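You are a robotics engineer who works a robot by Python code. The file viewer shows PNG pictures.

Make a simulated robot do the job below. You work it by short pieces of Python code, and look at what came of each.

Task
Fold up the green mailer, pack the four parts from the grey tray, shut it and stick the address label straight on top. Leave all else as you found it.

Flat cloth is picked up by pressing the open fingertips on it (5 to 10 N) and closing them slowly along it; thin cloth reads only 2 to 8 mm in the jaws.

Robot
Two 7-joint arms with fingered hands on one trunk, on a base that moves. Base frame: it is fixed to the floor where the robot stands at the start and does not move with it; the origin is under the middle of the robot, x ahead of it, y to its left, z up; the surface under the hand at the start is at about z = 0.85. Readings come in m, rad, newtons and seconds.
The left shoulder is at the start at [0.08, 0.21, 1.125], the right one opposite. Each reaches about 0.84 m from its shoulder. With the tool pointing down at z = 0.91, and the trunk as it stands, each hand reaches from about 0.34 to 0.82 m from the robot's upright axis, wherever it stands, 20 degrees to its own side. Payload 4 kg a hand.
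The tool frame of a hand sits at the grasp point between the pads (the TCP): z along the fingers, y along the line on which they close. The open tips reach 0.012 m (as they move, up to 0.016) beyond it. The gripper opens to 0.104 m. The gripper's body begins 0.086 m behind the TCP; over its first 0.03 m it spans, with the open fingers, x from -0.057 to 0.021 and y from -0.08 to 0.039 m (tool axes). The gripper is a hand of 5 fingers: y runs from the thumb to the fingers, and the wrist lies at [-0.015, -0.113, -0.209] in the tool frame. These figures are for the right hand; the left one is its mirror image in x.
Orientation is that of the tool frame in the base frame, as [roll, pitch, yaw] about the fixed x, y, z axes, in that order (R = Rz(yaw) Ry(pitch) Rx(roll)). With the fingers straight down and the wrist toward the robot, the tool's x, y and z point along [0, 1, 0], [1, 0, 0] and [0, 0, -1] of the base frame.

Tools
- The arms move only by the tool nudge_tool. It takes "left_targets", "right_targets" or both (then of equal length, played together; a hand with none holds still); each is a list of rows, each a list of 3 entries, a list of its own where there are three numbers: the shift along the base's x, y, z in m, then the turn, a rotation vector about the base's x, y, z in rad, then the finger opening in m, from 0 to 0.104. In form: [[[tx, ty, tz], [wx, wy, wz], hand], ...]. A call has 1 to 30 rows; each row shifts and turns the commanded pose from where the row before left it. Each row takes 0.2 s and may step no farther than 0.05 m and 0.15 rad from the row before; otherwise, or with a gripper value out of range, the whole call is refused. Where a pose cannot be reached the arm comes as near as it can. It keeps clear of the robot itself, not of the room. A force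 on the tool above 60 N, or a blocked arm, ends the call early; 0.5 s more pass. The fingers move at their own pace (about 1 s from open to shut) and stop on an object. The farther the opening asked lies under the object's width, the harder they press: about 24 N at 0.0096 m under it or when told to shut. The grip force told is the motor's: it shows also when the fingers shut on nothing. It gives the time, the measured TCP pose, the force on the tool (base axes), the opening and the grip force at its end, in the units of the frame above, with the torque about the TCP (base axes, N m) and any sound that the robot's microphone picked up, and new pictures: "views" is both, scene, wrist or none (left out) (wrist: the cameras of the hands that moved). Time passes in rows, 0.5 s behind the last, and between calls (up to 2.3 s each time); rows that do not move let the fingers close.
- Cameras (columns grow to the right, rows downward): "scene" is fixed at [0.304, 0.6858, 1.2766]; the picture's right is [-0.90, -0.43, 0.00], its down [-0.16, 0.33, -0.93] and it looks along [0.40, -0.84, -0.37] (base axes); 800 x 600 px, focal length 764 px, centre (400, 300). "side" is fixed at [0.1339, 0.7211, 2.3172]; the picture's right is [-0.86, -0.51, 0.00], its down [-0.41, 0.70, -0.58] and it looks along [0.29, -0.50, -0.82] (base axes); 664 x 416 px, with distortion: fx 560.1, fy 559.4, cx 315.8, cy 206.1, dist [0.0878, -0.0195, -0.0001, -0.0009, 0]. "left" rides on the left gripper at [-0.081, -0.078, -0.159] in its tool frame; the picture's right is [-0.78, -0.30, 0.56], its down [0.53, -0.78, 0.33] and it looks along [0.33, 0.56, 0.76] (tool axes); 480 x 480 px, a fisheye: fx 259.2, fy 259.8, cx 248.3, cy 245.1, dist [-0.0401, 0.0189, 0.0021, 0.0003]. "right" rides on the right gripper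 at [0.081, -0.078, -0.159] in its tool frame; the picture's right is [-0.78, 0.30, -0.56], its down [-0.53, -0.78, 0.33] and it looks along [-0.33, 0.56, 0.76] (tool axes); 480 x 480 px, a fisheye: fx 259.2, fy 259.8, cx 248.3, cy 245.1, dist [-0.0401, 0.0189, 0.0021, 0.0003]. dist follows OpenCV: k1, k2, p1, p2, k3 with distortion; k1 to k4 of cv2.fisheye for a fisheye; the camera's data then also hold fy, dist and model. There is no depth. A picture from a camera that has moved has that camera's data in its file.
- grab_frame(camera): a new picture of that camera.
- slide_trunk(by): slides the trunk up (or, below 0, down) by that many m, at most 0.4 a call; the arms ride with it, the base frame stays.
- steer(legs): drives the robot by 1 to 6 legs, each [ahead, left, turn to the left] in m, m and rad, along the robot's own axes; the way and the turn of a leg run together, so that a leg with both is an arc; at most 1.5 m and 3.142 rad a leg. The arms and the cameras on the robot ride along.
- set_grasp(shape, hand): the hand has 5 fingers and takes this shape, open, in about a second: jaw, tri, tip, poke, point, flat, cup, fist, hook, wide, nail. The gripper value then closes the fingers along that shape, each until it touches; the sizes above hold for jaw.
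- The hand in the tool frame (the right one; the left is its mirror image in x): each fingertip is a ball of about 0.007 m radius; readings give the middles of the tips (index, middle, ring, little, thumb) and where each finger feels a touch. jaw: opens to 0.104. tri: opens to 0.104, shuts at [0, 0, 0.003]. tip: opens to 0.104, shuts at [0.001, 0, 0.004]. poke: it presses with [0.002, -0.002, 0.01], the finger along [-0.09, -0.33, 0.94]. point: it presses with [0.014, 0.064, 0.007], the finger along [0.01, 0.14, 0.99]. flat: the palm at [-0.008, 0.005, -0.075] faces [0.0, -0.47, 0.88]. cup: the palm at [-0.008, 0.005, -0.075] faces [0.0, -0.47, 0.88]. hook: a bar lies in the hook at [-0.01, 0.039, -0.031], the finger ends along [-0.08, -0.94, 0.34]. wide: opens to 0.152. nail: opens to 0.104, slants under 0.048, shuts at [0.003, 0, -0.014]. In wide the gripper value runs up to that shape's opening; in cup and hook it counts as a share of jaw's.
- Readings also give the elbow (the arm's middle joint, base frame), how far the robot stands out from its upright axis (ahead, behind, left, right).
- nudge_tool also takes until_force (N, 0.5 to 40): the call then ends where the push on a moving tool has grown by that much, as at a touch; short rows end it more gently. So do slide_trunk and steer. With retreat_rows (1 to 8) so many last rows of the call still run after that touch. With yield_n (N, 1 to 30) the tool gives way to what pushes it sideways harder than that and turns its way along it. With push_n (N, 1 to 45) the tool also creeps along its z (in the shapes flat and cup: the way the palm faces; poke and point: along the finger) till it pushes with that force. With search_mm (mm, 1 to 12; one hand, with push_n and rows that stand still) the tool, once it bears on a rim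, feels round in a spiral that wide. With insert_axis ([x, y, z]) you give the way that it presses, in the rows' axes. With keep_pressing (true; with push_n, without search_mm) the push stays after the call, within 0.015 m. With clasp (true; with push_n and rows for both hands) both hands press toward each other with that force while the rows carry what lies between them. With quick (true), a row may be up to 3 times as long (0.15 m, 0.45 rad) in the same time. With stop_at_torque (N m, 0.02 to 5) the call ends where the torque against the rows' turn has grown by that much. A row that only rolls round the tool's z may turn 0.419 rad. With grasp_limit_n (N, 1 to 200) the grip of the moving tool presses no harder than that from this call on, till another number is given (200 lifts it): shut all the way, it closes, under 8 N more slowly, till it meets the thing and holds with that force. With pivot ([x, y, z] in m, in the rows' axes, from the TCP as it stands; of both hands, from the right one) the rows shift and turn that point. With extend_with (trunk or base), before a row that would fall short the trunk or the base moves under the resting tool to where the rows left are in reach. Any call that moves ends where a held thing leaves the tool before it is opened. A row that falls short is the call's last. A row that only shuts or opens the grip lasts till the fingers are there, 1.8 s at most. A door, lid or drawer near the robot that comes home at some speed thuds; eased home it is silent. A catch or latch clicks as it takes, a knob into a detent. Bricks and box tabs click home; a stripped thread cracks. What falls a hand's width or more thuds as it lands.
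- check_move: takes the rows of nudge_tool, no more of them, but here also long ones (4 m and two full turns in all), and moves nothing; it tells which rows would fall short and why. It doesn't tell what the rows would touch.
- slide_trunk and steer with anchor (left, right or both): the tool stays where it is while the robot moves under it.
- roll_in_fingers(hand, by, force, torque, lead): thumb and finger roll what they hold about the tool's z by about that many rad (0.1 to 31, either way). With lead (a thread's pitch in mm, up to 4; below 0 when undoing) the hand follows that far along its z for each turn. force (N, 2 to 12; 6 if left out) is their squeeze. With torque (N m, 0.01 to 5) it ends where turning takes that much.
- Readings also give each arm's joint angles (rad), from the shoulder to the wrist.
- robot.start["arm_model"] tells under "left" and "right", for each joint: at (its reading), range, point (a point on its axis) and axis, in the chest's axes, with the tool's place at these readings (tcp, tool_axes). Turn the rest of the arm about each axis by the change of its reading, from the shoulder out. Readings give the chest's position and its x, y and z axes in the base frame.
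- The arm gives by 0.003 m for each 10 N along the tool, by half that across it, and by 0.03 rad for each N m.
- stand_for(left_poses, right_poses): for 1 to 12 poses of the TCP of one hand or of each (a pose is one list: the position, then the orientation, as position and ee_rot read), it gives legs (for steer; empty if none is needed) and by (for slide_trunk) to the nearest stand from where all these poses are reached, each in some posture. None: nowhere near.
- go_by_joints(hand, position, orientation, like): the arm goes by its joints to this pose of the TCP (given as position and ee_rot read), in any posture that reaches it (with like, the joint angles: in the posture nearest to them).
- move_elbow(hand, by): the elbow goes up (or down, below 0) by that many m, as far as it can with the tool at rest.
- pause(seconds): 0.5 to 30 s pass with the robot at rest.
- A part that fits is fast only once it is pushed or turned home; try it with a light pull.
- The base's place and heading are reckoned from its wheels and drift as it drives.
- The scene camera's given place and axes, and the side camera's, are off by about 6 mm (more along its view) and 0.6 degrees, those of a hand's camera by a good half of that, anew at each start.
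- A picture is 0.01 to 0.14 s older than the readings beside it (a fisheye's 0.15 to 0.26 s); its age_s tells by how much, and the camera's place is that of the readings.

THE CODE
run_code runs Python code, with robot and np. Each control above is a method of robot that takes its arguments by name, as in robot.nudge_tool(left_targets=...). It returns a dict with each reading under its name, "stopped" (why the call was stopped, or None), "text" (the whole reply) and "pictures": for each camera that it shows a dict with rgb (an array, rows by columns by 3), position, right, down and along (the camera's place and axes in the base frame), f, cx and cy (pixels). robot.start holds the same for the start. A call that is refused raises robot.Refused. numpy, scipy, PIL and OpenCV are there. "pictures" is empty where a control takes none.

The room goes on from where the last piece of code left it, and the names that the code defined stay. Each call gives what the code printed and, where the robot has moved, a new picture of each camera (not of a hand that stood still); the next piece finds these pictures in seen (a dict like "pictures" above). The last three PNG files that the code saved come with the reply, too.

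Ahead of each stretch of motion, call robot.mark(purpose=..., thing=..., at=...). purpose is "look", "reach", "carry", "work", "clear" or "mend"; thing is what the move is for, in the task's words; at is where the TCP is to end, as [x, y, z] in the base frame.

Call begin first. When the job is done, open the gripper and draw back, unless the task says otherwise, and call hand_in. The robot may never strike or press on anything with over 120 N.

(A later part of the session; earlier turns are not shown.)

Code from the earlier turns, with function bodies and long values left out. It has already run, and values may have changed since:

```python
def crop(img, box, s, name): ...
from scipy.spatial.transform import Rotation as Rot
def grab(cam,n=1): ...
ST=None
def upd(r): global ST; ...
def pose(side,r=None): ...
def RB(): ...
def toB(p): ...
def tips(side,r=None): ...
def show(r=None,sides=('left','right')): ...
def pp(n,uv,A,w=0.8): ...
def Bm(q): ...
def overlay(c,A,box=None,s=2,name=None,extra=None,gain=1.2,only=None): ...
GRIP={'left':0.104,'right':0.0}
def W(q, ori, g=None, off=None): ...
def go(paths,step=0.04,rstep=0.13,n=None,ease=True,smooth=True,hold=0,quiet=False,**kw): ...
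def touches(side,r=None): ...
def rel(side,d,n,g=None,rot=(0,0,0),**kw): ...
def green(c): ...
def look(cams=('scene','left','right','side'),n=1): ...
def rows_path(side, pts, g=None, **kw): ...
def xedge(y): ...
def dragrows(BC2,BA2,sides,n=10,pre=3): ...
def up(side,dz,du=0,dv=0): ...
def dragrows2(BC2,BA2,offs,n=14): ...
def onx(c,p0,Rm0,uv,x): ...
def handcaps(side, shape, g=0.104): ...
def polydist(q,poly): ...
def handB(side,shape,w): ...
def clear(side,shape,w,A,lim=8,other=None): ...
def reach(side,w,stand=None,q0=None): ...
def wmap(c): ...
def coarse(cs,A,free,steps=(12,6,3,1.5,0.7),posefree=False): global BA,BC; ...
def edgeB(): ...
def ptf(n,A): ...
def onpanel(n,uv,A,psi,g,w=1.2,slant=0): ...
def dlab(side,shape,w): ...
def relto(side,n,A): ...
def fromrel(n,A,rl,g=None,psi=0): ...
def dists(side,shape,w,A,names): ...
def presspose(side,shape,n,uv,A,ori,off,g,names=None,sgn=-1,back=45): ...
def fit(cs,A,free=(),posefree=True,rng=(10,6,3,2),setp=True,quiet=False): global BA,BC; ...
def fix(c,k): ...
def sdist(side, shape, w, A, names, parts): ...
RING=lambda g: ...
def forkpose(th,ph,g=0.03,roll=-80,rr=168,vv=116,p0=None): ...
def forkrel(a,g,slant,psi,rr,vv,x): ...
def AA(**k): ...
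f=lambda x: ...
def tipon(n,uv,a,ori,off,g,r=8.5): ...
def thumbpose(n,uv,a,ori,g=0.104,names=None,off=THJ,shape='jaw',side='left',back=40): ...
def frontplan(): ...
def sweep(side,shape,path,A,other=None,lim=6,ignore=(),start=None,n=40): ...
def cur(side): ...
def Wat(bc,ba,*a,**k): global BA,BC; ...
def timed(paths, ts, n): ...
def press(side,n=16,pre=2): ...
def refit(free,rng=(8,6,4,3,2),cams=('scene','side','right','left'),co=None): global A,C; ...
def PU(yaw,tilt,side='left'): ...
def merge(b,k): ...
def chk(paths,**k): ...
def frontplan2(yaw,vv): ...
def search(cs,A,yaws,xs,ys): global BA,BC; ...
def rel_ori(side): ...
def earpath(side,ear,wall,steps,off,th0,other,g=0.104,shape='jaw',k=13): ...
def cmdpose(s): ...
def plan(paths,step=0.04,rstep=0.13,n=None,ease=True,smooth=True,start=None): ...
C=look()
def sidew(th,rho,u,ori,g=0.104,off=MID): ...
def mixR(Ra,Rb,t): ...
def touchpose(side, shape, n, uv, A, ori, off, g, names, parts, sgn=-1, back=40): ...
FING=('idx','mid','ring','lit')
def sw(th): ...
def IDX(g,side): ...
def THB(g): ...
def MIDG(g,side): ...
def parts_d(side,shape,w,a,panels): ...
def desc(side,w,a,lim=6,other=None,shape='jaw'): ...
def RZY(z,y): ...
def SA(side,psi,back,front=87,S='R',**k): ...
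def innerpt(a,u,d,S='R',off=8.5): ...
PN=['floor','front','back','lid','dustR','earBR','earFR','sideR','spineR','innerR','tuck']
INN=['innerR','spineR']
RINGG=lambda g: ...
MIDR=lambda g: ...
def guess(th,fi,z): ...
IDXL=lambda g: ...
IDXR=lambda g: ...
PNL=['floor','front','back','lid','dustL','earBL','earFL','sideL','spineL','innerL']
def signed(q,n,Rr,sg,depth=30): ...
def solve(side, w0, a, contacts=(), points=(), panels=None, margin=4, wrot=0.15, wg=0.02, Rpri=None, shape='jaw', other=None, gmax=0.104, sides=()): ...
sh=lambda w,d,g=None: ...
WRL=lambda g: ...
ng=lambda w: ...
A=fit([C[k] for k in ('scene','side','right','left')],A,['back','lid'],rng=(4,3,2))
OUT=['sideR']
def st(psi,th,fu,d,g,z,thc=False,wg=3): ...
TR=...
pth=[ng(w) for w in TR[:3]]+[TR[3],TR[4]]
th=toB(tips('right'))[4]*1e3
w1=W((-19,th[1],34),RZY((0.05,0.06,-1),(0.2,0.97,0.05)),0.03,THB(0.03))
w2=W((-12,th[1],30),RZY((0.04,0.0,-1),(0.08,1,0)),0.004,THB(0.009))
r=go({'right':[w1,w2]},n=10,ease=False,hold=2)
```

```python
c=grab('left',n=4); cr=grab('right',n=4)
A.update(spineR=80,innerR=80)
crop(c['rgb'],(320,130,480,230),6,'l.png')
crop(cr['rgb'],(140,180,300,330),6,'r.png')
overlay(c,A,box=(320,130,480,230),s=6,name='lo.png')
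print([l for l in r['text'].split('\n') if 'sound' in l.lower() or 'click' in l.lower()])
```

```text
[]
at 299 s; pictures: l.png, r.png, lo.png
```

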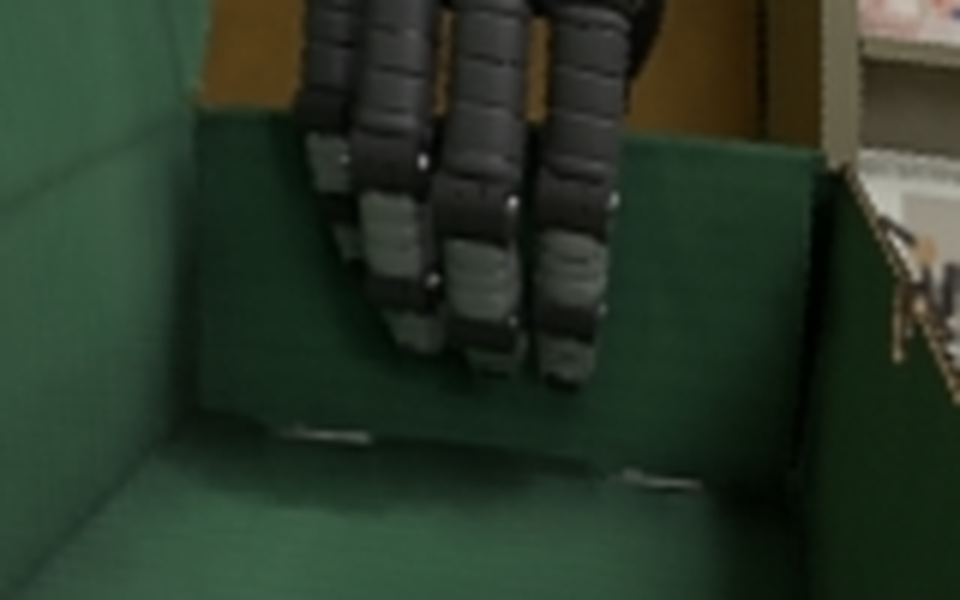

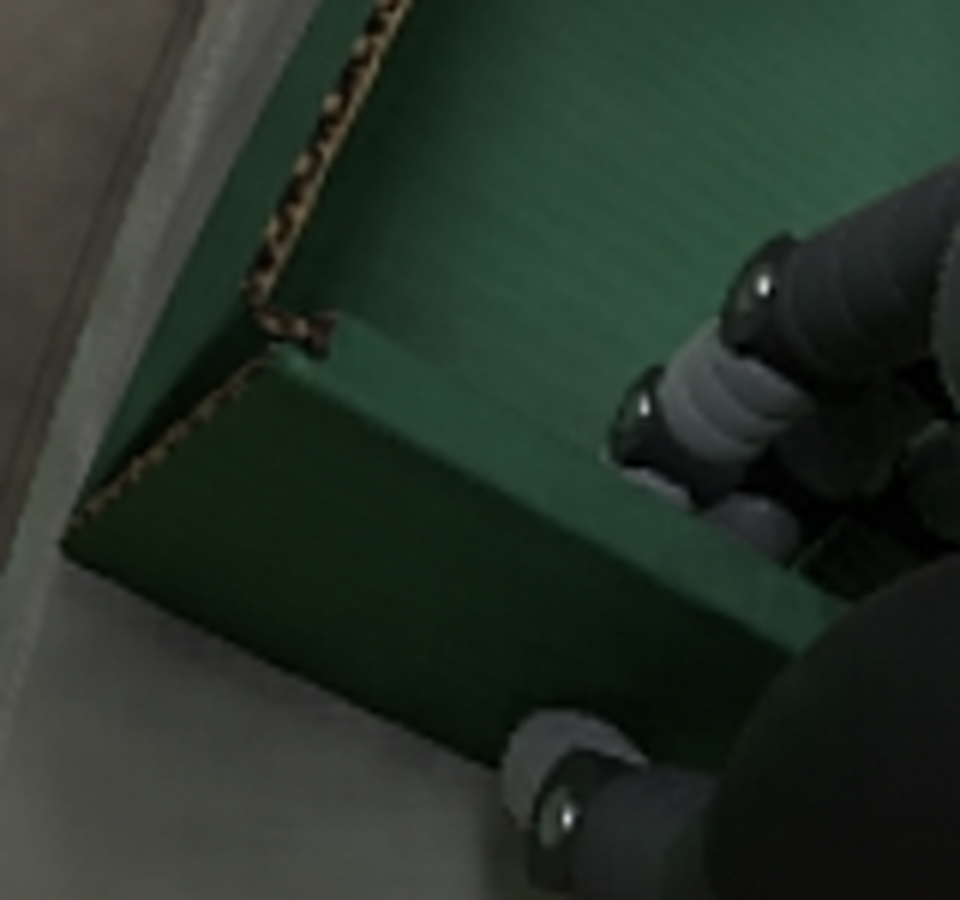

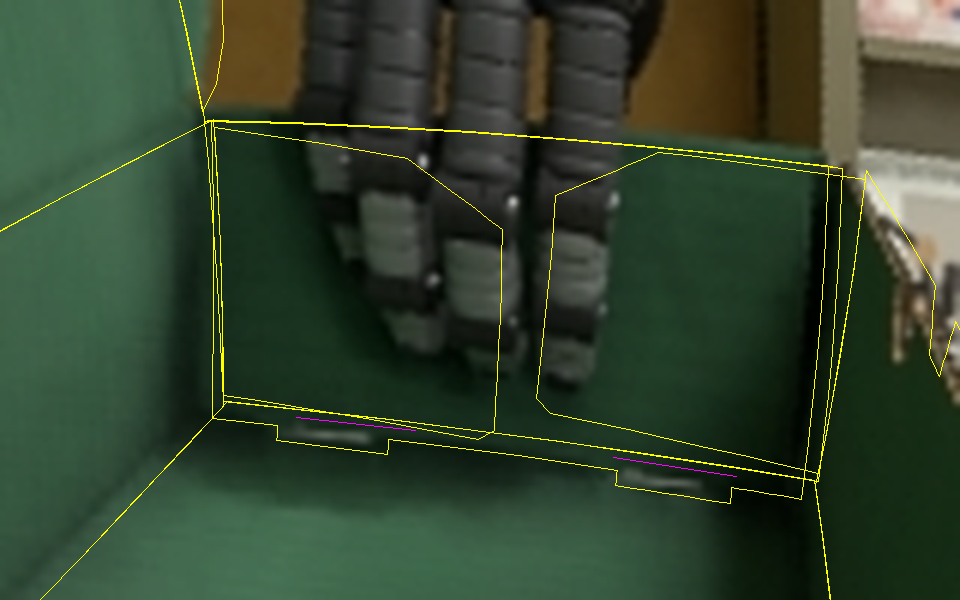

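```python
def turn(side,pivotB,rot,n,g=None,d=(0,0,0),hold=2,**kw):
    p,Rm=cmdpose(side); c=Bm(pivotB); Rr=Rot.from_rotvec(RB()@np.radians(rot)).as_matrix()
    w=(c+Rr@(p-c)+RB()@np.array(d)*1e-3,Rr@Rm,g)
    r=go({side:[w]},n=n,ease=False,hold=hold,**kw); touches(side); return r
GRIP['right']=0.0
r=turn('right',(-13,-124,30),(11,0,0),5,g=0.0,d=(0,0,0.5),hold=3)
```

```text
t 300.6 stopped None chest z 1.3185
right jaw tcpB [ -12.  -120.5   34.3] F [-2.3 -5.3 -0.4] gap 0.0155 grip 24.8 idx [ -16.8 -109.    34.6] thumb [ -14.5 -127.3   33.4] q [-0.05  0.2   0.4   1.48  0.75 -1.84 -1.72]
  > left_mean force: [-0.28, 3.39, 16.93]
  > left_touch: [[-0.0106, 0.0242, 0.0038], -, -, -, [-0.0052, -0.0158, 0.0094]]
  > right_mean force: [-2.4, -4.5, -0.06]
  > right_touch: [[0.0048, 0.0058, 0.0014], [-0.0106, 0.0086, 0.0012], [-0.0279, 0.0092, -0.0021], [-0.0441, 0.0127, -0.0132], [0.0006, -0.0031, 0.0011]]
touch [[0.0048, 0.0058, 0.0014], [-0.0106, 0.0086, 0.0012], [-0.0279, 0.0092, -0.0021], [-0.0441, 0.0127, -0.0132], [0.0006, -0.0031, 0.0011]]
touch in box mm [array([ -16.3, -114.1,   33.9]), array([  -0.7, -112.7,   35. ]), array([  16.4, -114.2,   38.7]), array([  32.5, -114.2,   50.6]), array([ -12.8, -123.2,   32.6])]
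at 301 s; pictures: scene, right, side
```

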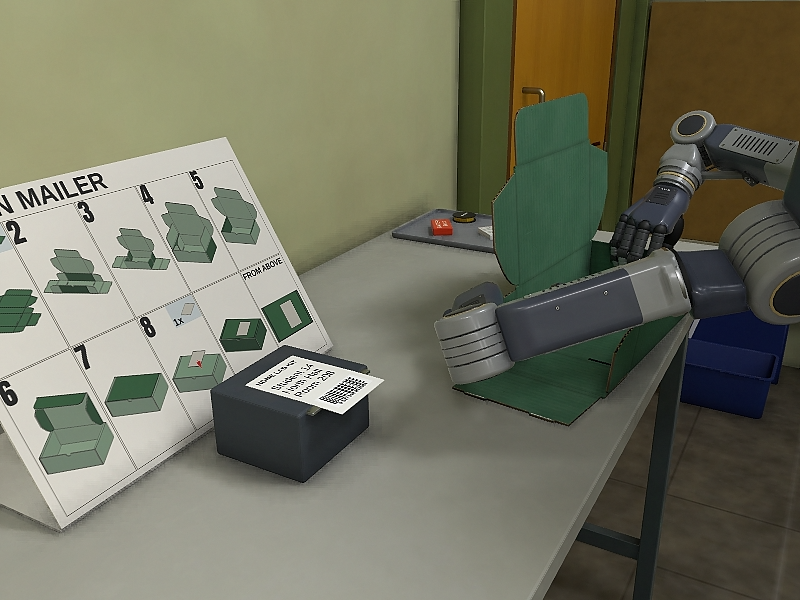

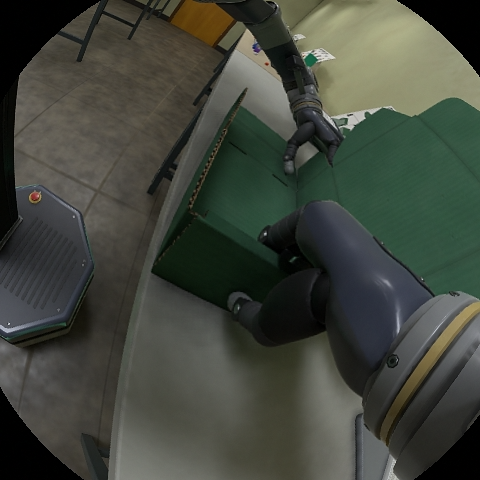

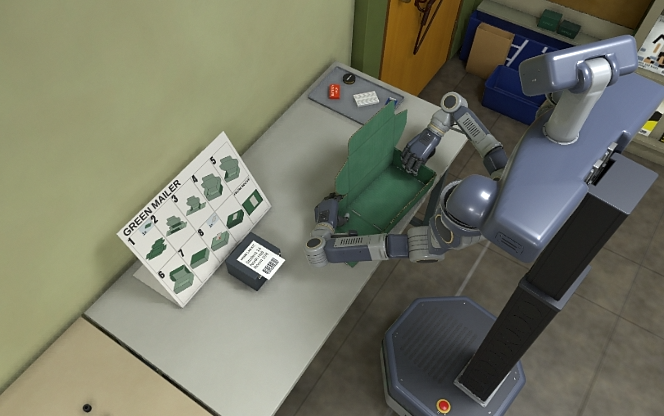

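```python
r=turn('right',(-13,-123,33),(-11,0,0),5,g=0.0,d=(-0.5,-1.5,-5),hold=3)
print([l for l in r['text'].split('\n') if not l.startswith(('left_','right_'))])
```

```text
t 302.7 stopped None chest z 1.3186
right jaw tcpB [ -11.6 -120.3   31.6] F [-2.4 -3.8  8.2] gap 0.0146 grip 24.1 idx [ -16.9 -110.5   30. ] thumb [ -12.3 -128.5   29.9] q [-0.11  0.18  0.34  1.58  0.6  -1.78 -1.63]
  > left_mean force: [0.82, 2.87, 17.62]
  > left_touch: [[-0.0095, 0.024, 0.0045], -, -, -, [-0.0049, -0.0161, 0.0089]]
  > right_mean force: [-1.89, -3.83, 8.16]
  > right_touch: [[0.0045, 0.0053, 0.0019], [-0.0106, 0.0071, 0.0014], [-0.0284, 0.0078, -0.0005], [-0.0438, 0.0101, -0.0137], [0.0007, -0.0029, 0.0009]]
touch [[0.0045, 0.0053, 0.0019], [-0.0106, 0.0071, 0.0014], [-0.0284, 0.0078, -0.0005], [-0.0438, 0.0101, -0.0137], [0.0007, -0.0029, 0.0009]]
touch in box mm [array([ -15.6, -114.6,   29.5]), array([  -0.4, -114.1,   30.7]), array([  17.3, -114.8,   33.4]), array([  32.2, -113.8,   47.2]), array([ -12.5, -123.1,   30.7])]
['clock: 302.7', "right joints allow a turn about the tool's z of: [3.142, -0.524]", 'trunk travel left (down, up): [-0.693, 0.147]', 'robot x, y, heading: [0.0749, -0.1922, -0.212]', 'stands out: [0.546, 0.27, 0.372, 0.322]', 'chest position: [0.0739, -0.1931, 1.3186]', 'chest axes: [[0.9782, -0.2078, 0.0005], [0.2078, 0.9782, 0.0003], [-0.0005, -0.0002, 1.0]]']
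at 303 s; pictures: scene, right, side
```

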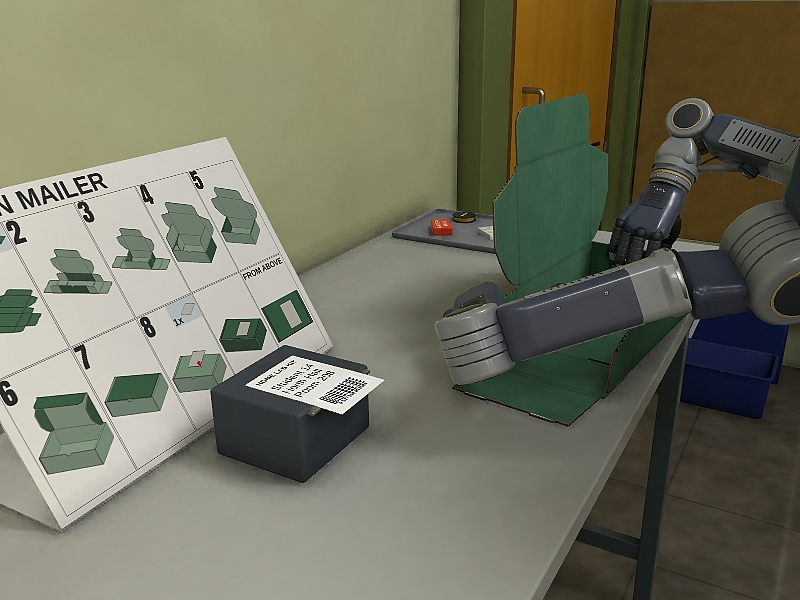

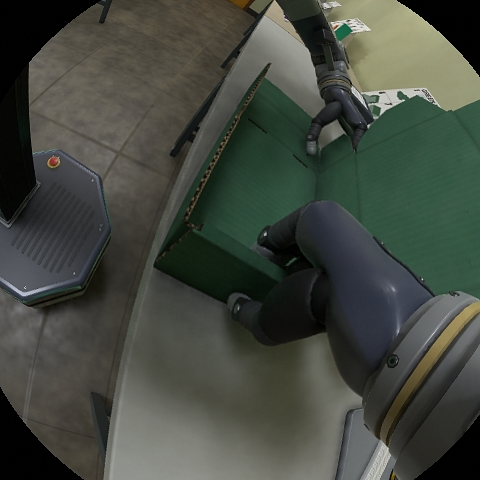

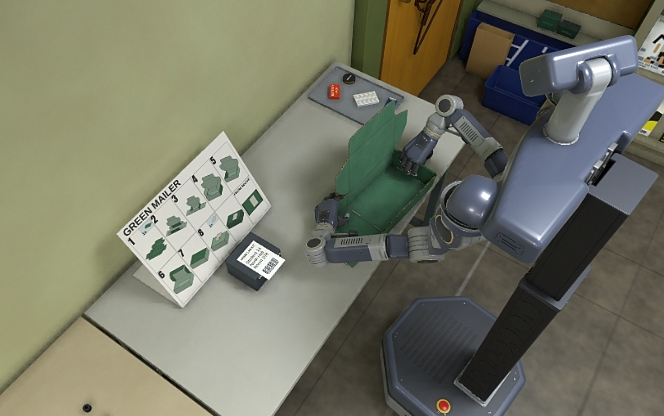

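```python
c=grab('left',n=6); cr=grab('right',n=6)
A.update(spineR=90,innerR=90)
def gam(im,g=0.6): return (255*(im/255.)**g).astype(np.uint8)
crop(gam(c['rgb']),(320,130,480,230),6,'l.png')
crop(gam(cr['rgb']),(140,180,300,330),6,'r.png')
overlay(c,A,box=(320,130,480,230),s=6,name='lo.png')
print(list(ST.keys()))
```

```text
['stopped', 'text', 'clock', 'left_position', 'left_ee_rot', 'left_contact_force', 'left_mean force', 'left_still pressing with', 'left_torque', 'left_finger_gap', 'left_finger_force', 'left_shape', 'left_fingertips', 'left_touch', 'left_joint angles', 'left_elbow', 'right_position', 'right_ee_rot', 'right_contact_force', 'right_mean force', 'right_torque', 'right_finger_gap', 'right_finger_force', 'right_shape', 'right_fingertips', 'right_touch', 'right_joint angles', 'right_elbow', "right joints allow a turn about the tool's z of", 'trunk travel left (down, up)', 'robot x, y, heading', 'stands out', 'chest position', 'chest axes', 'pictures']
at 303 s; pictures: l.png, r.png, lo.png
```

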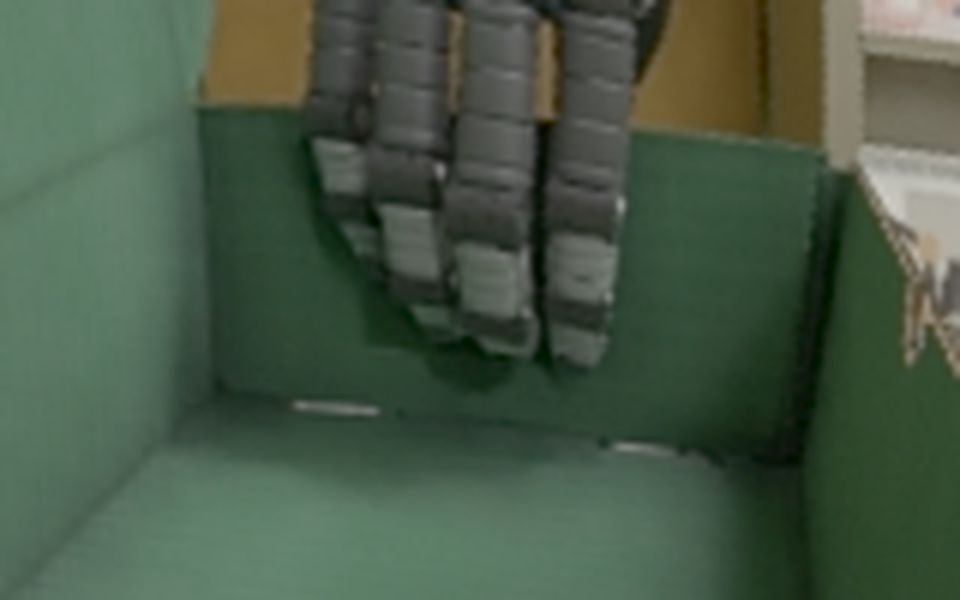

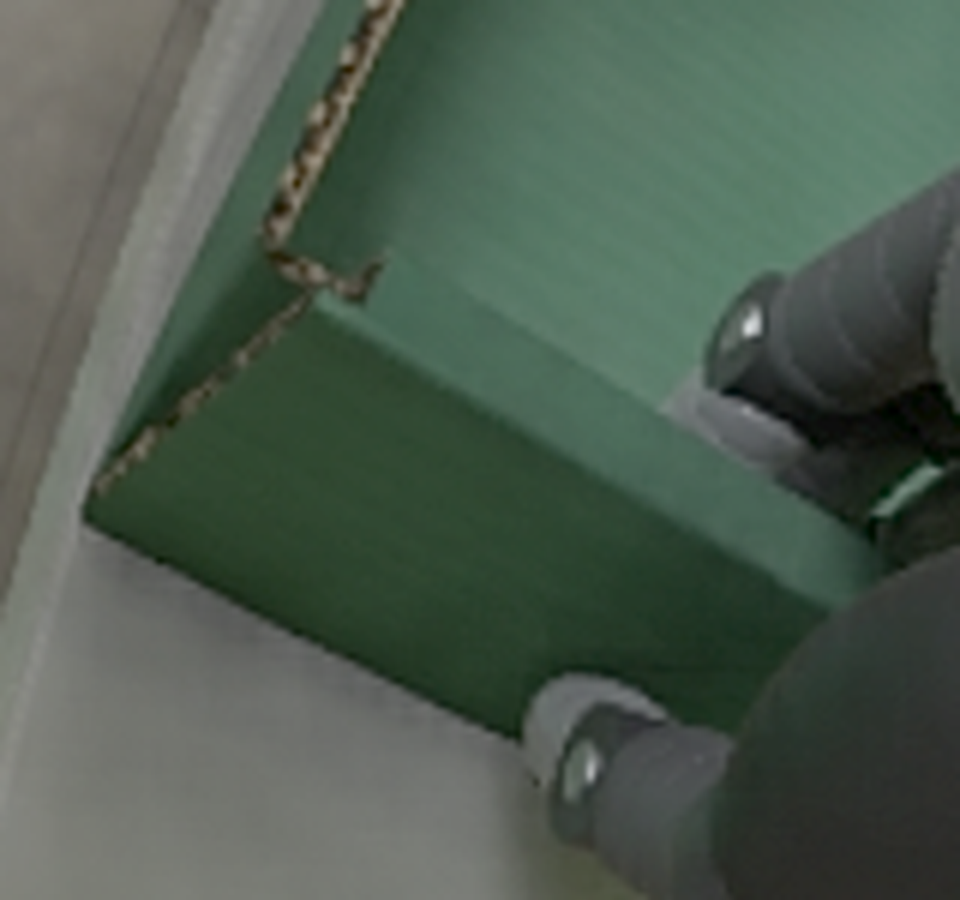

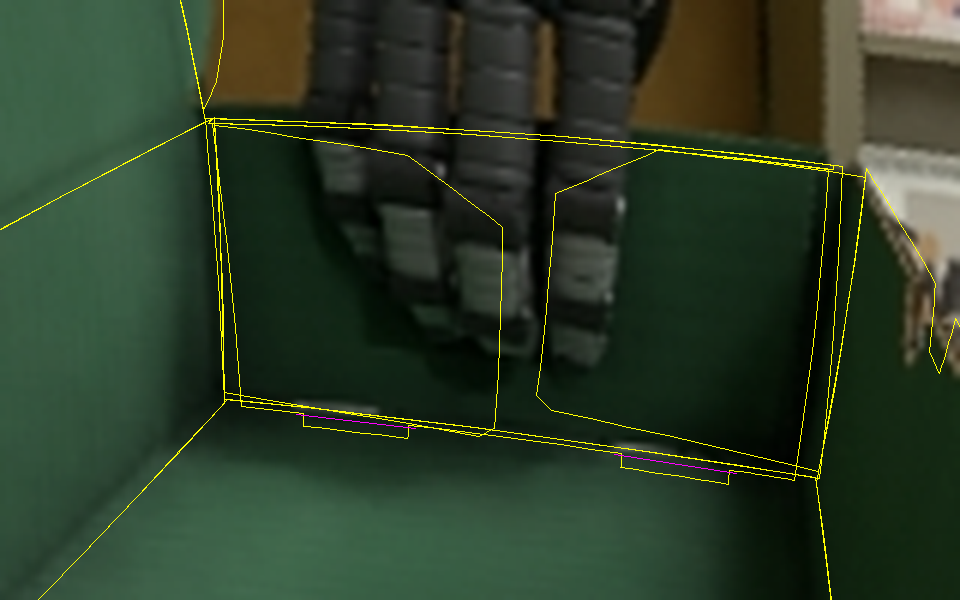

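```python
p=toB(pose('right')[0])*1e3
a=SA(90,180,91,85); a.update(spineR=65,innerR=115)
Rt=RZY((np.sin(np.radians(35)),0,-np.cos(np.radians(35))),(0.04,1,0))
for z in (30,26,23,20):
    w=W((p[0]+1,p[1]-1.2,z),Rt,0.012); print(z,reach('right',w),clear('right','jaw',w,a,lim=8))
w=W((p[0]+1,p[1]-1.2,30),Rt,0.0)
chk({'right':[w,sh(w,(0,0,-12))]})
```

```text
30 e0.000 q[ 0.2 -0.2  0.   1.8  0.8 -1.3 -2.1] innerR:mid1 -0; innerR:ring1 -0; innerR:idx1 0; innerR:lit1 1; earBR:mid1 2; earBR:ring1 2; earFR:idx1 2; earBR:lit1 3; sideR:th2 4; innerR:palm 4; earFR:mid1 4; spineR:palm 4; spineR:lit1 5; sideR:mid1 5; sideR:ring1 6; sideR:idx1 6; sideR:lit1 6; earFR:th2 7;
26 e0.000 q[ 0.2 -0.2  0.   1.8  0.8 -1.3 -2.2] innerR:mid1 -0; innerR:ring1 -0; innerR:idx1 0; innerR:palm 1; spineR:palm 1; innerR:lit1 1; earBR:mid1 2; earBR:ring1 2; earFR:idx1 2; earBR:lit1 3; sideR:th2 4; earFR:mid1 4; earFR:palm 5; sideR:mid1 5; sideR:ring1 6; sideR:palm 6; sideR:idx1 6; spineR:lit1 6; sideR:lit1 6; earFR:th2 7; spineR:idx0 8;
23 e0.000 q[ 0.2 -0.2  0.   1.8  0.8 -1.3 -2.2] innerR:palm -2; spineR:palm -2; innerR:mid1 -0; innerR:ring1 -0; innerR:idx1 0; innerR:lit1 1; earBR:mid1 2; earBR:ring1 2; earFR:palm 2; earFR:idx1 2; sideR:palm 3; earBR:lit1 3; sideR:th2 4; earFR:mid1 4; sideR:mid1 5; sideR:ring1 6; sideR:idx1 6; sideR:lit1 6; floor:idx1 7; spineR:lit1 7; earFR:th2 7; spineR:idx0 7; innerR:idx0 8;
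20 e0.000 q[ 0.2 -0.2  0.   1.8  0.8 -1.3 -2.2] innerR:palm -5; spineR:palm -5; earFR:palm -1; innerR:mid1 -0; innerR:ring1 -0; innerR:idx1 0; sideR:palm 0; innerR:lit1 1; earBR:mid1 2; earBR:ring1 2; earFR:idx1 2; earBR:lit1 3; sideR:th2 4; floor:idx1 4; earFR:mid1 4; sideR:mid1 5; sideR:ring1 6; sideR:idx1 6; table:idx1 6; sideR:lit1 6; spineR:idx0 7; earFR:th2 7; innerR:idx0 8;
6 rows: every row is in reach
at 303 s; pictures: scene, side
```

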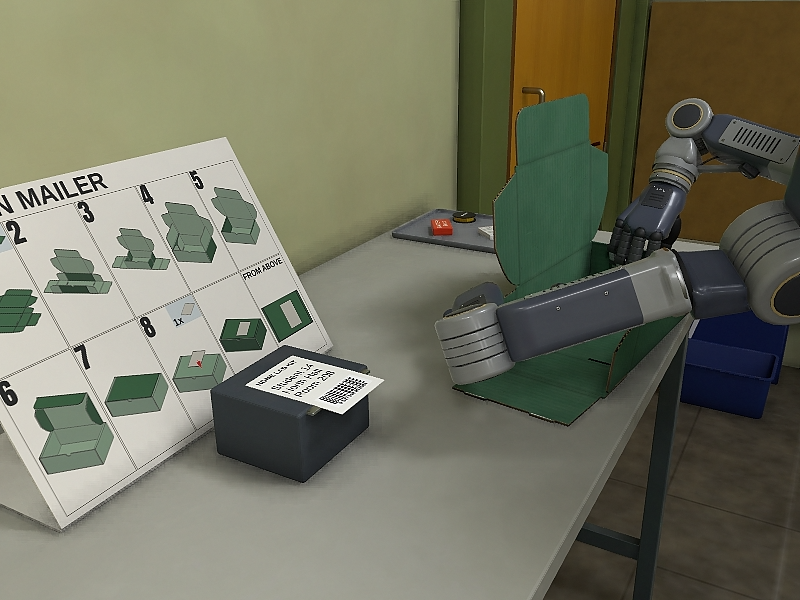

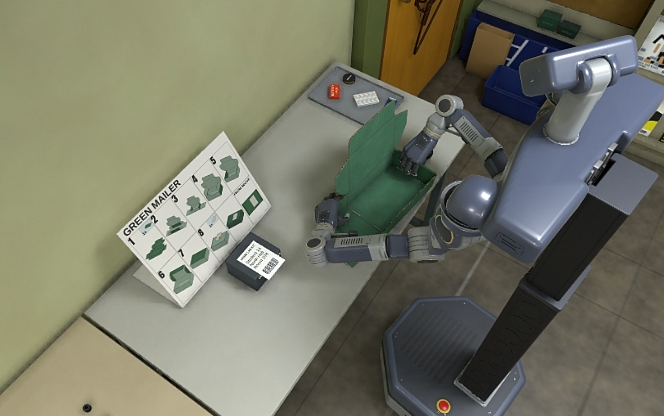

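```python
w=W((p[0]+1,p[1]-1.2,32),Rt,0.0)
r=go({'right':[w]},n=7,ease=False,grasp_limit_n=8); touches('right')
r=rel('right',(0,0,-16),8,until_force=25)
print(r.get('right_torque'),[l for l in r['text'].split('\n') if not l.startswith(('left_','right_'))][:3])
```

```text
t 304.5 stopped None chest z 1.3186
right jaw tcpB [ -11.  -120.7   32. ] F [-1.7 -0.9 -0.1] gap 0.0107 grip 6.1 idx [ -13.7 -108.2   25.9] thumb [ -10.7 -130.7   29.7] q [-0.11 -0.22  0.32  1.82  0.87 -1.26 -2.08]
  > left_touch: [[-0.0102, 0.024, 0.0038], -, -, -, [-0.0038, -0.0164, 0.0093]]
  > right_touch: [[0.0056, 0.0061, 0.0043], [-0.01, 0.0061, 0.0035], -, [-0.0431, 0.0076, -0.0119], [0.0003, -0.0035, 0.0027]]
touch [[0.0056, 0.0061, 0.0043], [-0.01, 0.0061, 0.0035], None, [-0.0431, 0.0076, -0.0119], [0.0003, -0.0035, 0.0027]]
touch in box mm [array([ -13. , -114.4,   25.4]), array([  -0.7, -114.9,   34.9]), array([  17.7, -114.5,   66.5]), array([  -9.8, -124.2,   29.5])]
t 306.6 stopped None chest z 1.3186
right jaw tcpB [ -11.3 -120.1   20.4] F [ 0.4 -0.2  7. ] gap 0.0104 grip 8.1 idx [ -13.6 -108.4   14.5] thumb [ -10.8 -129.5   19.2] q [-0.11 -0.22  0.31  1.77  0.89 -1.22 -2.12]
  > left_touch: [[-0.0101, 0.0239, 0.0038], -, -, -, [-0.0056, -0.0159, 0.0095]]
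  > right_touch: [[0.0049, 0.0054, 0.0041], [-0.0109, 0.0069, 0.0028], -, [-0.0425, 0.0073, -0.0125], [-0.0008, -0.0021, 0.0022]]
  > heard: click, click
touch [[0.0049, 0.0054, 0.0041], [-0.0109, 0.0069, 0.0028], None, [-0.0425, 0.0073, -0.0125], [-0.0008, -0.0021, 0.0022]]
touch in box mm [array([ -12.8, -114.6,   14.3]), array([  -0.6, -113.6,   24.6]), array([  16.3, -114.2,   55.3]), array([  -9.5, -122.3,   19. ])]
[-0.04, 0.02, -0.03] ['clock: 306.6', "right joints allow a turn about the tool's z of: [1.396, -1.745]", 'trunk travel left (down, up): [-0.693, 0.147]']
at 307 s; pictures: scene, right, side
```

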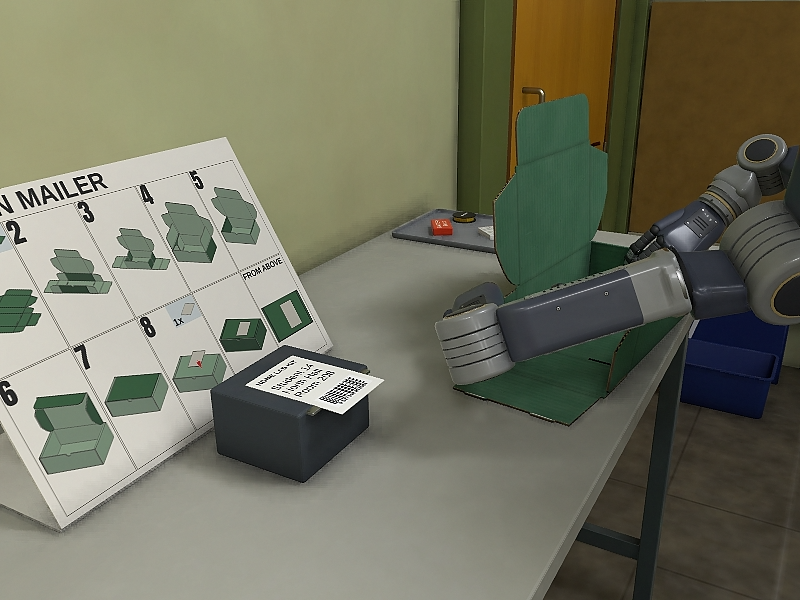

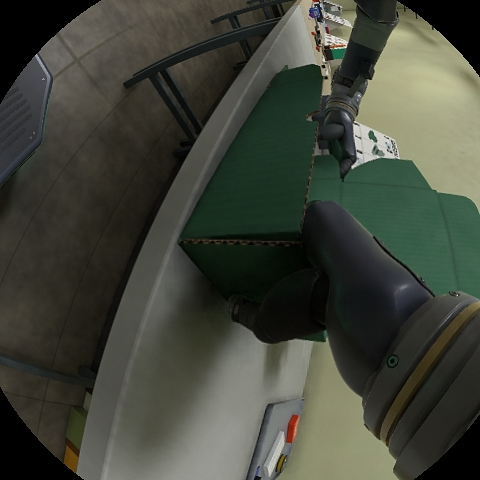

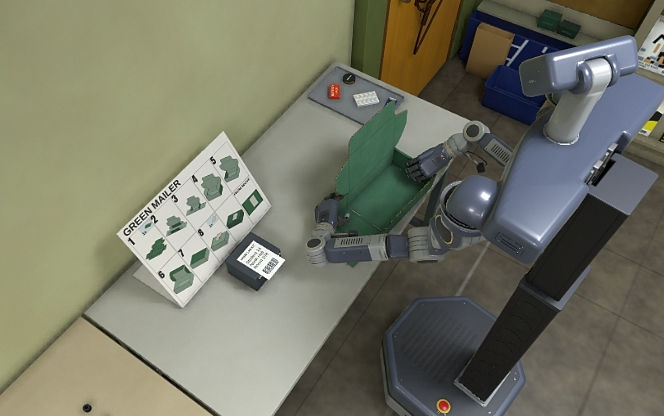

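```python
r=upd(robot.nudge_tool(right_targets=[[[0,0,0],[0,0,0],0.0]]*4,grasp_limit_n=200,push_n=15,keep_pressing=True,insert_axis=[0,0,-1])); show(); touches('right')
A.update(sideR=90,spineR=90,innerR=90,earFR=90,earBR=90,front=88,back=91)
refit(['front','back','lid','earFL'],cams=('scene','side','right','left'))
RH=('right','jaw',(pose('right')[0],pose('right')[1],0.01))
EB=[]
for e,rr,hh,g,z,y in ((-4,46,44,0.085,(0.05,-0.68,-0.73),(0.95,-0.2,0.22)),(20,50,42,0.085,(0.05,-0.6,-0.8),(1,-0.1,0.1)),(48,52,42,0.08,(0.08,-0.42,-0.9),(1,-0.1,0.1)),(76,53,42,0.075,(0.1,-0.25,-0.96),(1,-0.15,0.1)),(104,54,42,0.075,(0.1,-0.15,-0.98),(1,-0.2,0.1)),(130,55,42,0.075,(0.1,-0.1,-1),(1,-0.2,0.1)),(154,56,42,0.075,(0.1,-0.1,-1),(1,-0.2,0.1))):
    a=AA(earBL=e,back=90); Rp,tp=ptf('earBL',a); q=pp('earBL',[(79+hh,119.5+rr)],a,1.2)[0]
    w=W(q-Rp[:,2]*16,RZY(z,y),g,IDXL(g))
    w=solve('left',w,a,contacts=[(FING,['earBL'],0,-1)],points=[(IDXL,q-Rp[:,2]*8.5,(0.3,0.3,0.3))],panels=PNL,margin=7,wrot=0.2,wg=0.3)
    EB.append(w); print(e,dlab('left','jaw',w)); desc('left',w,a,9,RH)
```

```text
t 307.6 stopped None chest z 1.3193
left jaw tcpB [ 72.3 146.5  15.7] F [ 1.2  2.  17.5] gap 0.0396 grip 0.0 idx [ 88.  125.6  28.9] thumb [ 54.5 150.3  11.9] q [-0.43  0.4   1.21  1.06  0.85 -1.59 -1.42]
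right jaw tcpB [ -11.1 -119.6   18.7] F [ 1.3 -0.6 15.7] gap 0.0088 grip 23.9 idx [ -15.3 -109.4   12.7] thumb [  -9.7 -127.2   16.6] q [-0.11 -0.22  0.31  1.77  0.9  -1.21 -2.13]
  > left_mean force: [1.01, 1.81, 16.9]
  > left_touch: [[-0.0099, 0.0238, 0.0043], -, -, -, [-0.0039, -0.0166, 0.0095]]
  > right_mean force: [-0.38, -1.2, 12.69]
  > right_touch: [[0.0067, 0.0071, 0.0029], [-0.0107, 0.0059, 0.0032], [-0.0268, 0.0068, 0.0], [-0.0441, 0.0076, -0.0122], [0.0002, -0.0033, 0.0012]]
touch [[0.0067, 0.0071, 0.0029], [-0.0107, 0.0059, 0.0032], [-0.0268, 0.0068, 0.0], [-0.0441, 0.0076, -0.0122], [0.0002, -0.0033, 0.0012]]
touch in box mm [array([ -14.7, -112.3,   12.6]), array([  -0.4, -114. ,   22.5]), array([  10.8, -113.7,   34.5]), array([  17.7, -113.5,   54.5]), array([ -10.7, -122.9,   17.5])]
fit n 715 med 0.48 centre [ 0.4672 -0.3125] yaw -10.66 {'front': 82.9, 'back': 91.6, 'lid': -7.1, 'earFL': 0.4}
-4 label 93
 g84 th[  4 195  24] idx[ 96 164  45] ring[108 190  25] z[-0.05 -0.68 -0.73] y[ 0.95 -0.26  0.17] e0.000 q[-0.1  0.1  0.5  1.4  1.  -1.3 -0.7] 
     earBL:idx1 -0; earBL:idx0 3; earBL:mid1 7;
20 label 140
 g85 th[-27 184  29] idx[ 70 170  43] ring[ 76 198  25] z[ 0.03 -0.6  -0.8 ] y[ 0.99 -0.09  0.11] e0.000 q[-0.1 -0.1  0.4  1.7  0.9 -1.1 -0.4] 
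     earBL:idx1 -0; earBL:idx0 6; earBL:mid1 8;
48 label 167
 g80 th[-47 174  29] idx[ 46 161  43] ring[ 51 192  32] z[ 0.08 -0.42 -0.9 ] y[ 0.99 -0.09  0.13] e0.000 q[-0.2 -0.3  0.3  1.8  0.6 -0.9 -0.2] 
     earBL:idx1 -0;
76 label 202
 g75 th[-58 159  30] idx[ 30 140  43] ring[ 36 174  38] z[ 0.1  -0.25 -0.96] y[ 0.98 -0.14  0.14] e0.000 q[-0.3 -0.3  0.1  1.9  0.3 -0.8  0. ] 
     earBL:idx1 -0;
104 label 235
 g75 th[-62 138  31] idx[ 25 115  43] ring[ 32 148  42] z[ 0.1  -0.15 -0.98] y[ 0.97 -0.19  0.13] e0.000 q[-0.3 -0.3  0.   1.9  0.  -0.9  0.2] 
     earBL:idx1 -0;
130 label 261
 g75 th[-55 114  33] idx[32 91 43] ring[ 39 124  43] z[ 0.1  -0.1  -0.99] y[ 0.97 -0.19  0.12] e0.000 q[-0.4 -0.2 -0.   1.9 -0.2 -0.9  0.3] 
     earBL:idx1 -0;
154 label 275
 g75 th[-40  96  33] idx[47 73 43] ring[ 55 106  43] z[ 0.1  -0.1  -0.99] y[ 0.97 -0.19  0.12] e0.000 q[-0.4 -0.2 -0.   1.8 -0.2 -0.9  0.4] 
     earBL:idx1 -0; earBL:mid1 4; earBL:ring1 8;
at 308 s; pictures: scene, side
```

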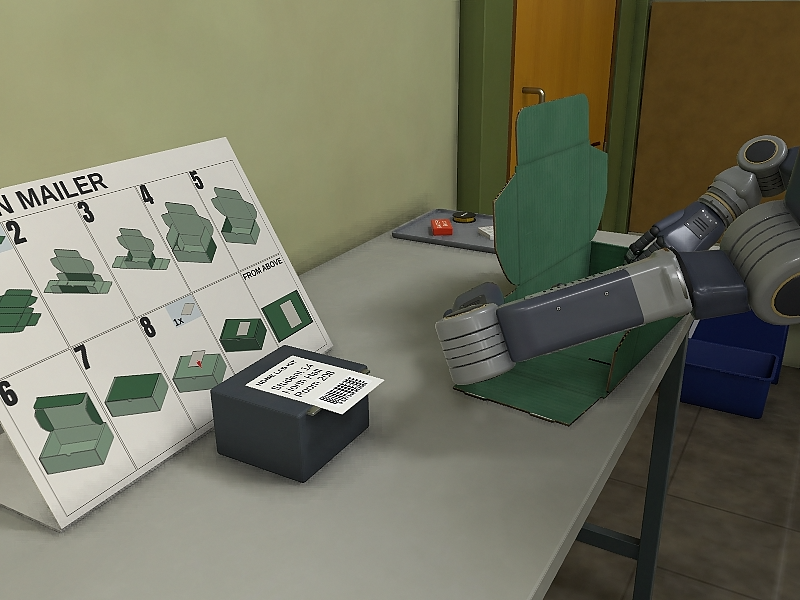

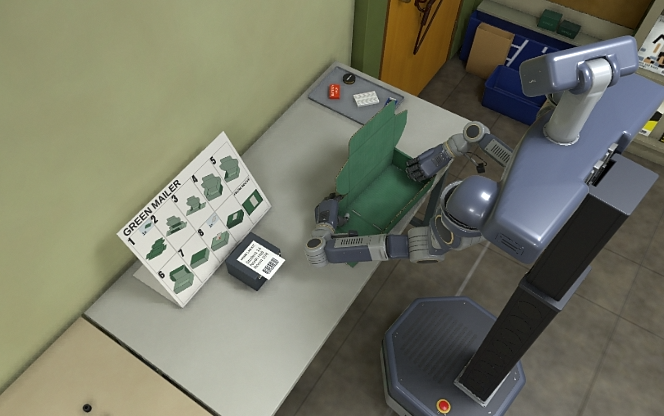

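```python
EB=[]
for e,bk,rr,hh,g,z,y in ((-4,88,46,44,0.08,(0.05,-0.68,-0.73),(0.95,-0.2,0.22)),(20,90,50,42,0.08,(0.05,-0.6,-0.8),(1,-0.1,0.1)),(48,90,52,42,0.08,(0.08,-0.42,-0.9),(1,-0.1,0.1)),(76,89,53,42,0.08,(0.1,-0.25,-0.96),(1,-0.15,0.1)),(104,86,54,42,0.08,(0.1,-0.15,-0.98),(1,-0.2,0.1)),(130,84,55,42,0.08,(0.1,-0.1,-1),(1,-0.2,0.1)),(155,84,56,42,0.08,(0.1,-0.1,-1),(1,-0.2,0.1))):
    a=AA(earBL=e,back=bk); Rp,tp=ptf('earBL',a); q=pp('earBL',[(79+hh,119.5+rr)],a,1.2)[0]
    w=W(q-Rp[:,2]*16,RZY(z,y),g,IDXL(g))
    w=solve('left',w,a,contacts=[(FING,['earBL'],0,-1)],points=[(IDXL,q-Rp[:,2]*8.5,(0.3,0.3,0.3))],panels=PNL,margin=7,wrot=0.2,wg=3)
    EB.append((w[0],w[1],0.08)); print(e,clear('left','jaw',w,a,8,RH))
w0=sh(cur('left'),(-6,14,19),0.07)
print(clear('left','jaw',w0,AA(back=88),8))
pth=[w0]+EB
if chk({'left':pth}):
    robot.mark(purpose='work',thing='green mailer: left back ear',at=[float(x) for x in EB[-1][0]])
    r=go({'left':pth},step=0.016,hold=2); touches('left')
    A.update(earBL=153,back=84)
    refit(['front','back','lid'],cams=('scene','side','right','left'))
    overlay(C['left'],A,s=2,name='left.png')
```

```text
-4 earBL:idx1 -0; earBL:idx0 2; earBL:mid1 8;
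20 earBL:idx1 -0; earBL:idx0 6; earBL:mid1 7;
48 earBL:idx1 -0;
76 earBL:idx1 -0;
104 earBL:idx1 -0;
130 earBL:idx1 -0;
155 earBL:idx1 -0; earBL:mid1 4; earBL:ring1 7;
earBL:idx1 -3; earBL:idx0 -0; sideL:th2 1; table:th2 4;
14 rows: every row is in reach
t 312.6 stopped None chest z 1.3185
left jaw tcpB [ 7.1 89.  38.8] F [-1.8 -0.3  0.1] gap 0.0786 grip 0.1 idx [52.1 73.4 40.4] thumb [-39.4  98.2  30.9] q [-0.78 -0.16  0.28  1.85 -0.17 -0.97  0.41]
  > left_mean force: [-0.89, 0.41, -0.1]
  > left_touch: [-, [0.0115, 0.0672, -0.0283], -, -, -]
  > right_mean force: [-0.31, -1.23, 14.87]
  > right_touch: [[0.0078, 0.0062, 0.0044], [-0.0095, 0.0056, 0.0029], [-0.0268, 0.0072, -0.0007], [-0.0426, 0.0074, -0.0129], [0.0009, -0.0033, 0.0022]]
touch [None, [0.0115, 0.0672, -0.0283], None, None, None]
touch in box mm [array([72.4, 89.8, 73.4])]
fit n 800 med 0.5 centre [ 0.4677 -0.3118] yaw -10.9 {'front': 82.9, 'back': 90.3, 'lid': -4.6}
at 313 s; pictures: scene, left, side, left.png
```

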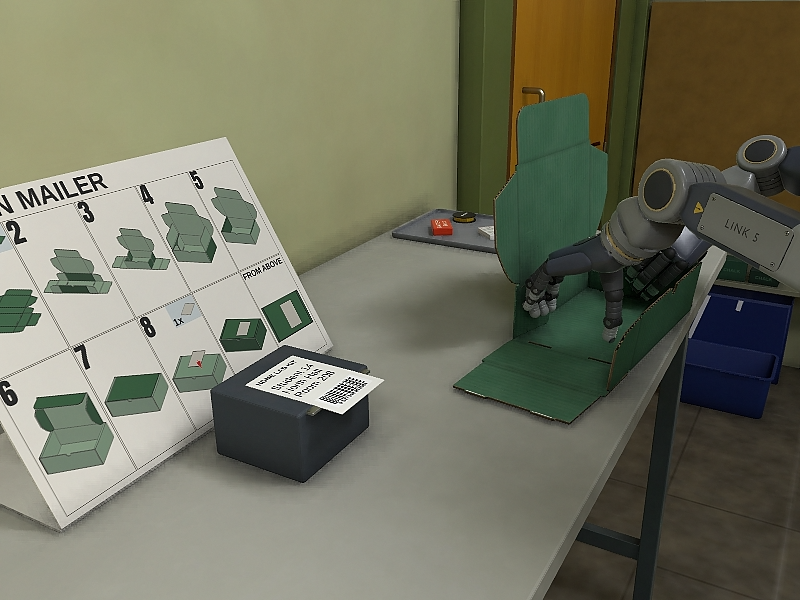

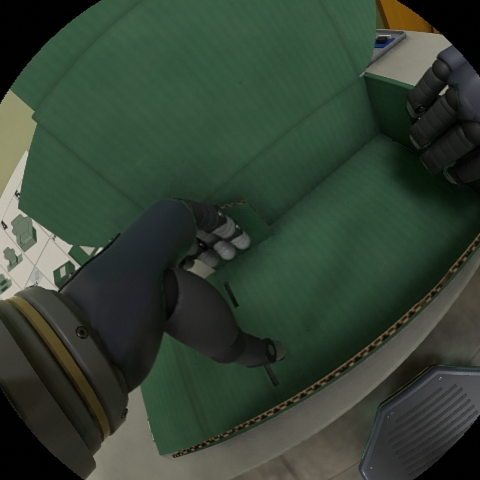

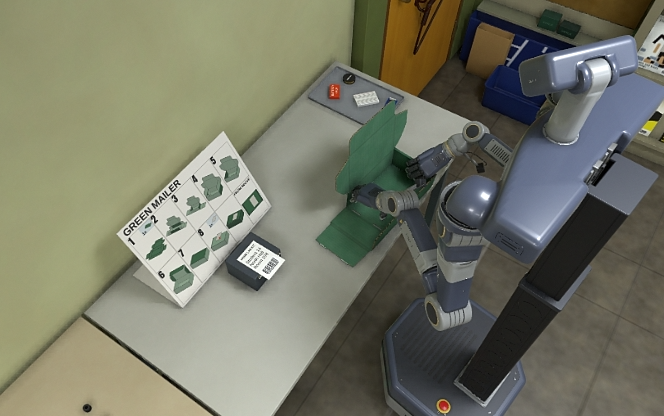

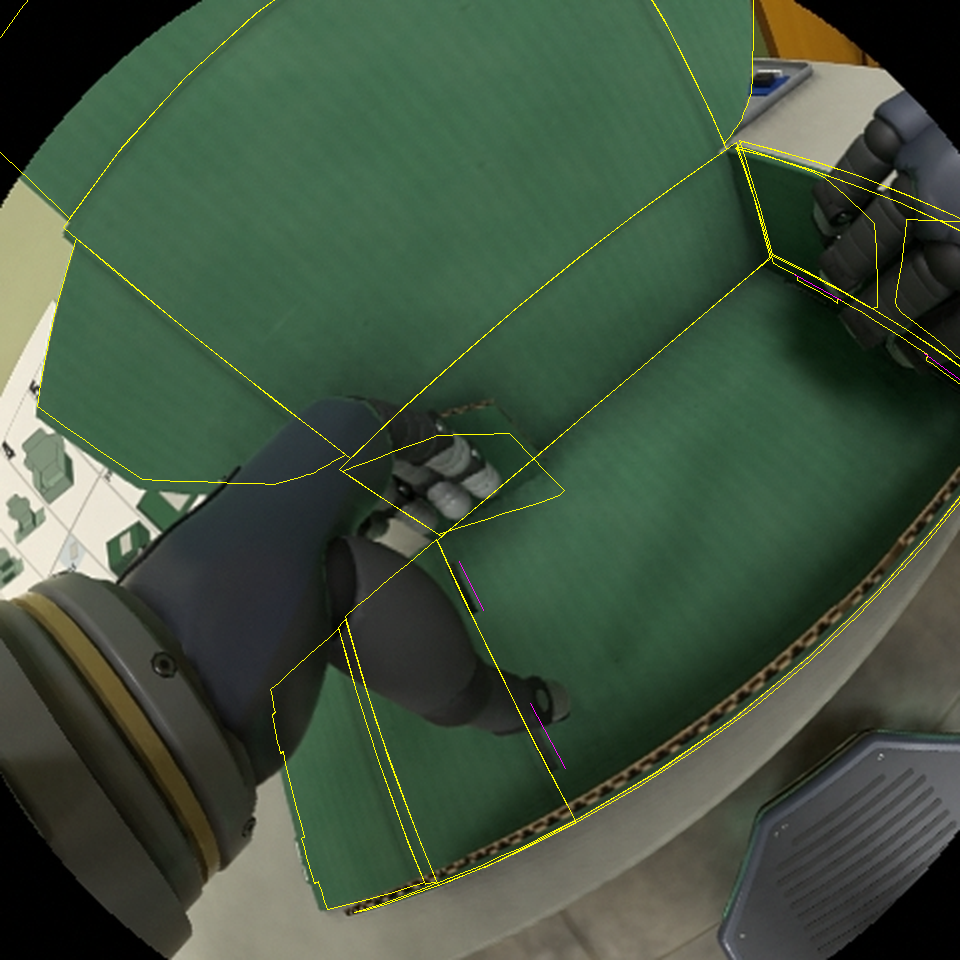

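```python
A.update(earBL=100,front=86,back=89)
EF=[]; G_=0.066
for e,fr,rr,hh,ori,gap in ((0,85,50,42,(-25,32,0),7),(30,88,52,42,(-28,32,0),0),(60,89,53,42,(-30,32,0),0),(90,88,54,42,(-32,30,0),0),(115,86,55,42,(-30,26,0),0),(138,85,55,42,(-26,20,0),0),(156,85,55,42,(-22,14,0),0)):
    a=AA(earFL=e,front=fr); Rp,tp=ptf('earFL',a); q=pp('earFL',[(-79-hh,119.5+rr)],a,1.2)[0]
    w=W(q-Rp[:,2]*18,ori,G_,THB(G_))
    w=solve('left',w,a,contacts=[(('th',),['earFL'],gap,-1)],points=[(THB,q-Rp[:,2]*(8.5+gap),(0.3,0.3,0.3))],panels=PNL,margin=9,wrot=0.2,wg=3)
    EF.append((w[0],w[1],G_)); print(e); desc('left',w,a,12,RH)
c0=cur('left')
hop=[sh(c0,(-16,10,22),0.076),W((-45,128,92),(-20,22,0),0.07,THB(0.07)),W((-92,165,96),(-24,30,0),G_,THB(G_)),sh(EF[0],(-5,0,18)),EF[0]]
sweep('left','jaw',hop[1:],AA(earFL=0,front=85),other=RH,lim=10,start=hop[0])
chk({'left':hop+EF[1:]})
```

```text
0
 g66 th[-99 170  41] idx[-38 135  83] ring[-25 166  86] z[ 0.48 -0.22 -0.85] y[ 0.77 -0.36  0.53] e0.000 q[-0.6 -0.8  0.2  2.  -0.1 -0.   0.2] 
     earFL:th2 7; earFL:th1 12;
30
 g66 th[-62 169  43] idx[ -4 131  85] ring[ 11 162  89] z[ 0.47 -0.25 -0.85] y[ 0.75 -0.4   0.53] e0.000 q[-0.9 -0.7  0.4  1.9  0.1 -0.1  0.2] 
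     earFL:th2 -0; earFL:th1 7;
60
 g66 th[-38 154  44] idx[ 19 114  86] ring[ 35 144  89] z[ 0.46 -0.26 -0.85] y[ 0.73 -0.42  0.53] e0.000 q[-1.  -0.6  0.5  1.9  0.2 -0.1  0.1] 
     earFL:th2 -0; earFL:th1 6; earBL:idx1 9;
90
 g66 th[-27 128  45] idx[29 86 87] ring[ 47 116  90] z[ 0.45 -0.27 -0.85] y[ 0.72 -0.45  0.52] e0.000 q[-1.  -0.5  0.5  1.9  0.3 -0.2 -0. ] 
     earFL:th2 -0; earFL:th1 2; earBL:ring1 9; earBL:mid1 9; earFL:th0 10;
115
 g66 th[-28 105  46] idx[32 63 81] ring[49 93 84] z[ 0.37 -0.24 -0.9 ] y[ 0.78 -0.45  0.44] e0.000 q[-0.6 -0.4  0.2  1.9  0.4 -0.5 -0.3] 
     earFL:th1 -0; earFL:th2 1; earFL:th0 7;
138
 g66 th[-38  86  47] idx[29 47 72] ring[44 78 73] z[ 0.26 -0.19 -0.95] y[ 0.85 -0.41  0.32] e0.000 q[-0.5 -0.3  0.   1.9  0.1 -0.7 -0. ] 
     earFL:th1 -0; earFL:th2 3; earFL:th0 8;
156
 g66 th[-50  74  46] idx[21 39 61] ring[35 70 63] z[ 0.17 -0.11 -0.98] y[ 0.91 -0.36  0.2 ] e0.000 q[-0.5 -0.2 -0.1  1.9 -0.1 -0.9  0.2] 
     earFL:th1 -0; earFL:th2 2; earFL:th0 10;
sweep left [('earBL:ring1', (-5.0, 0.03)), ('earBL:mid1', (1.0, 0.03)), ('earFL:th2', (7.0, 1.0))]
14 rows: every row is in reach
at 313 s; pictures: scene, side
```

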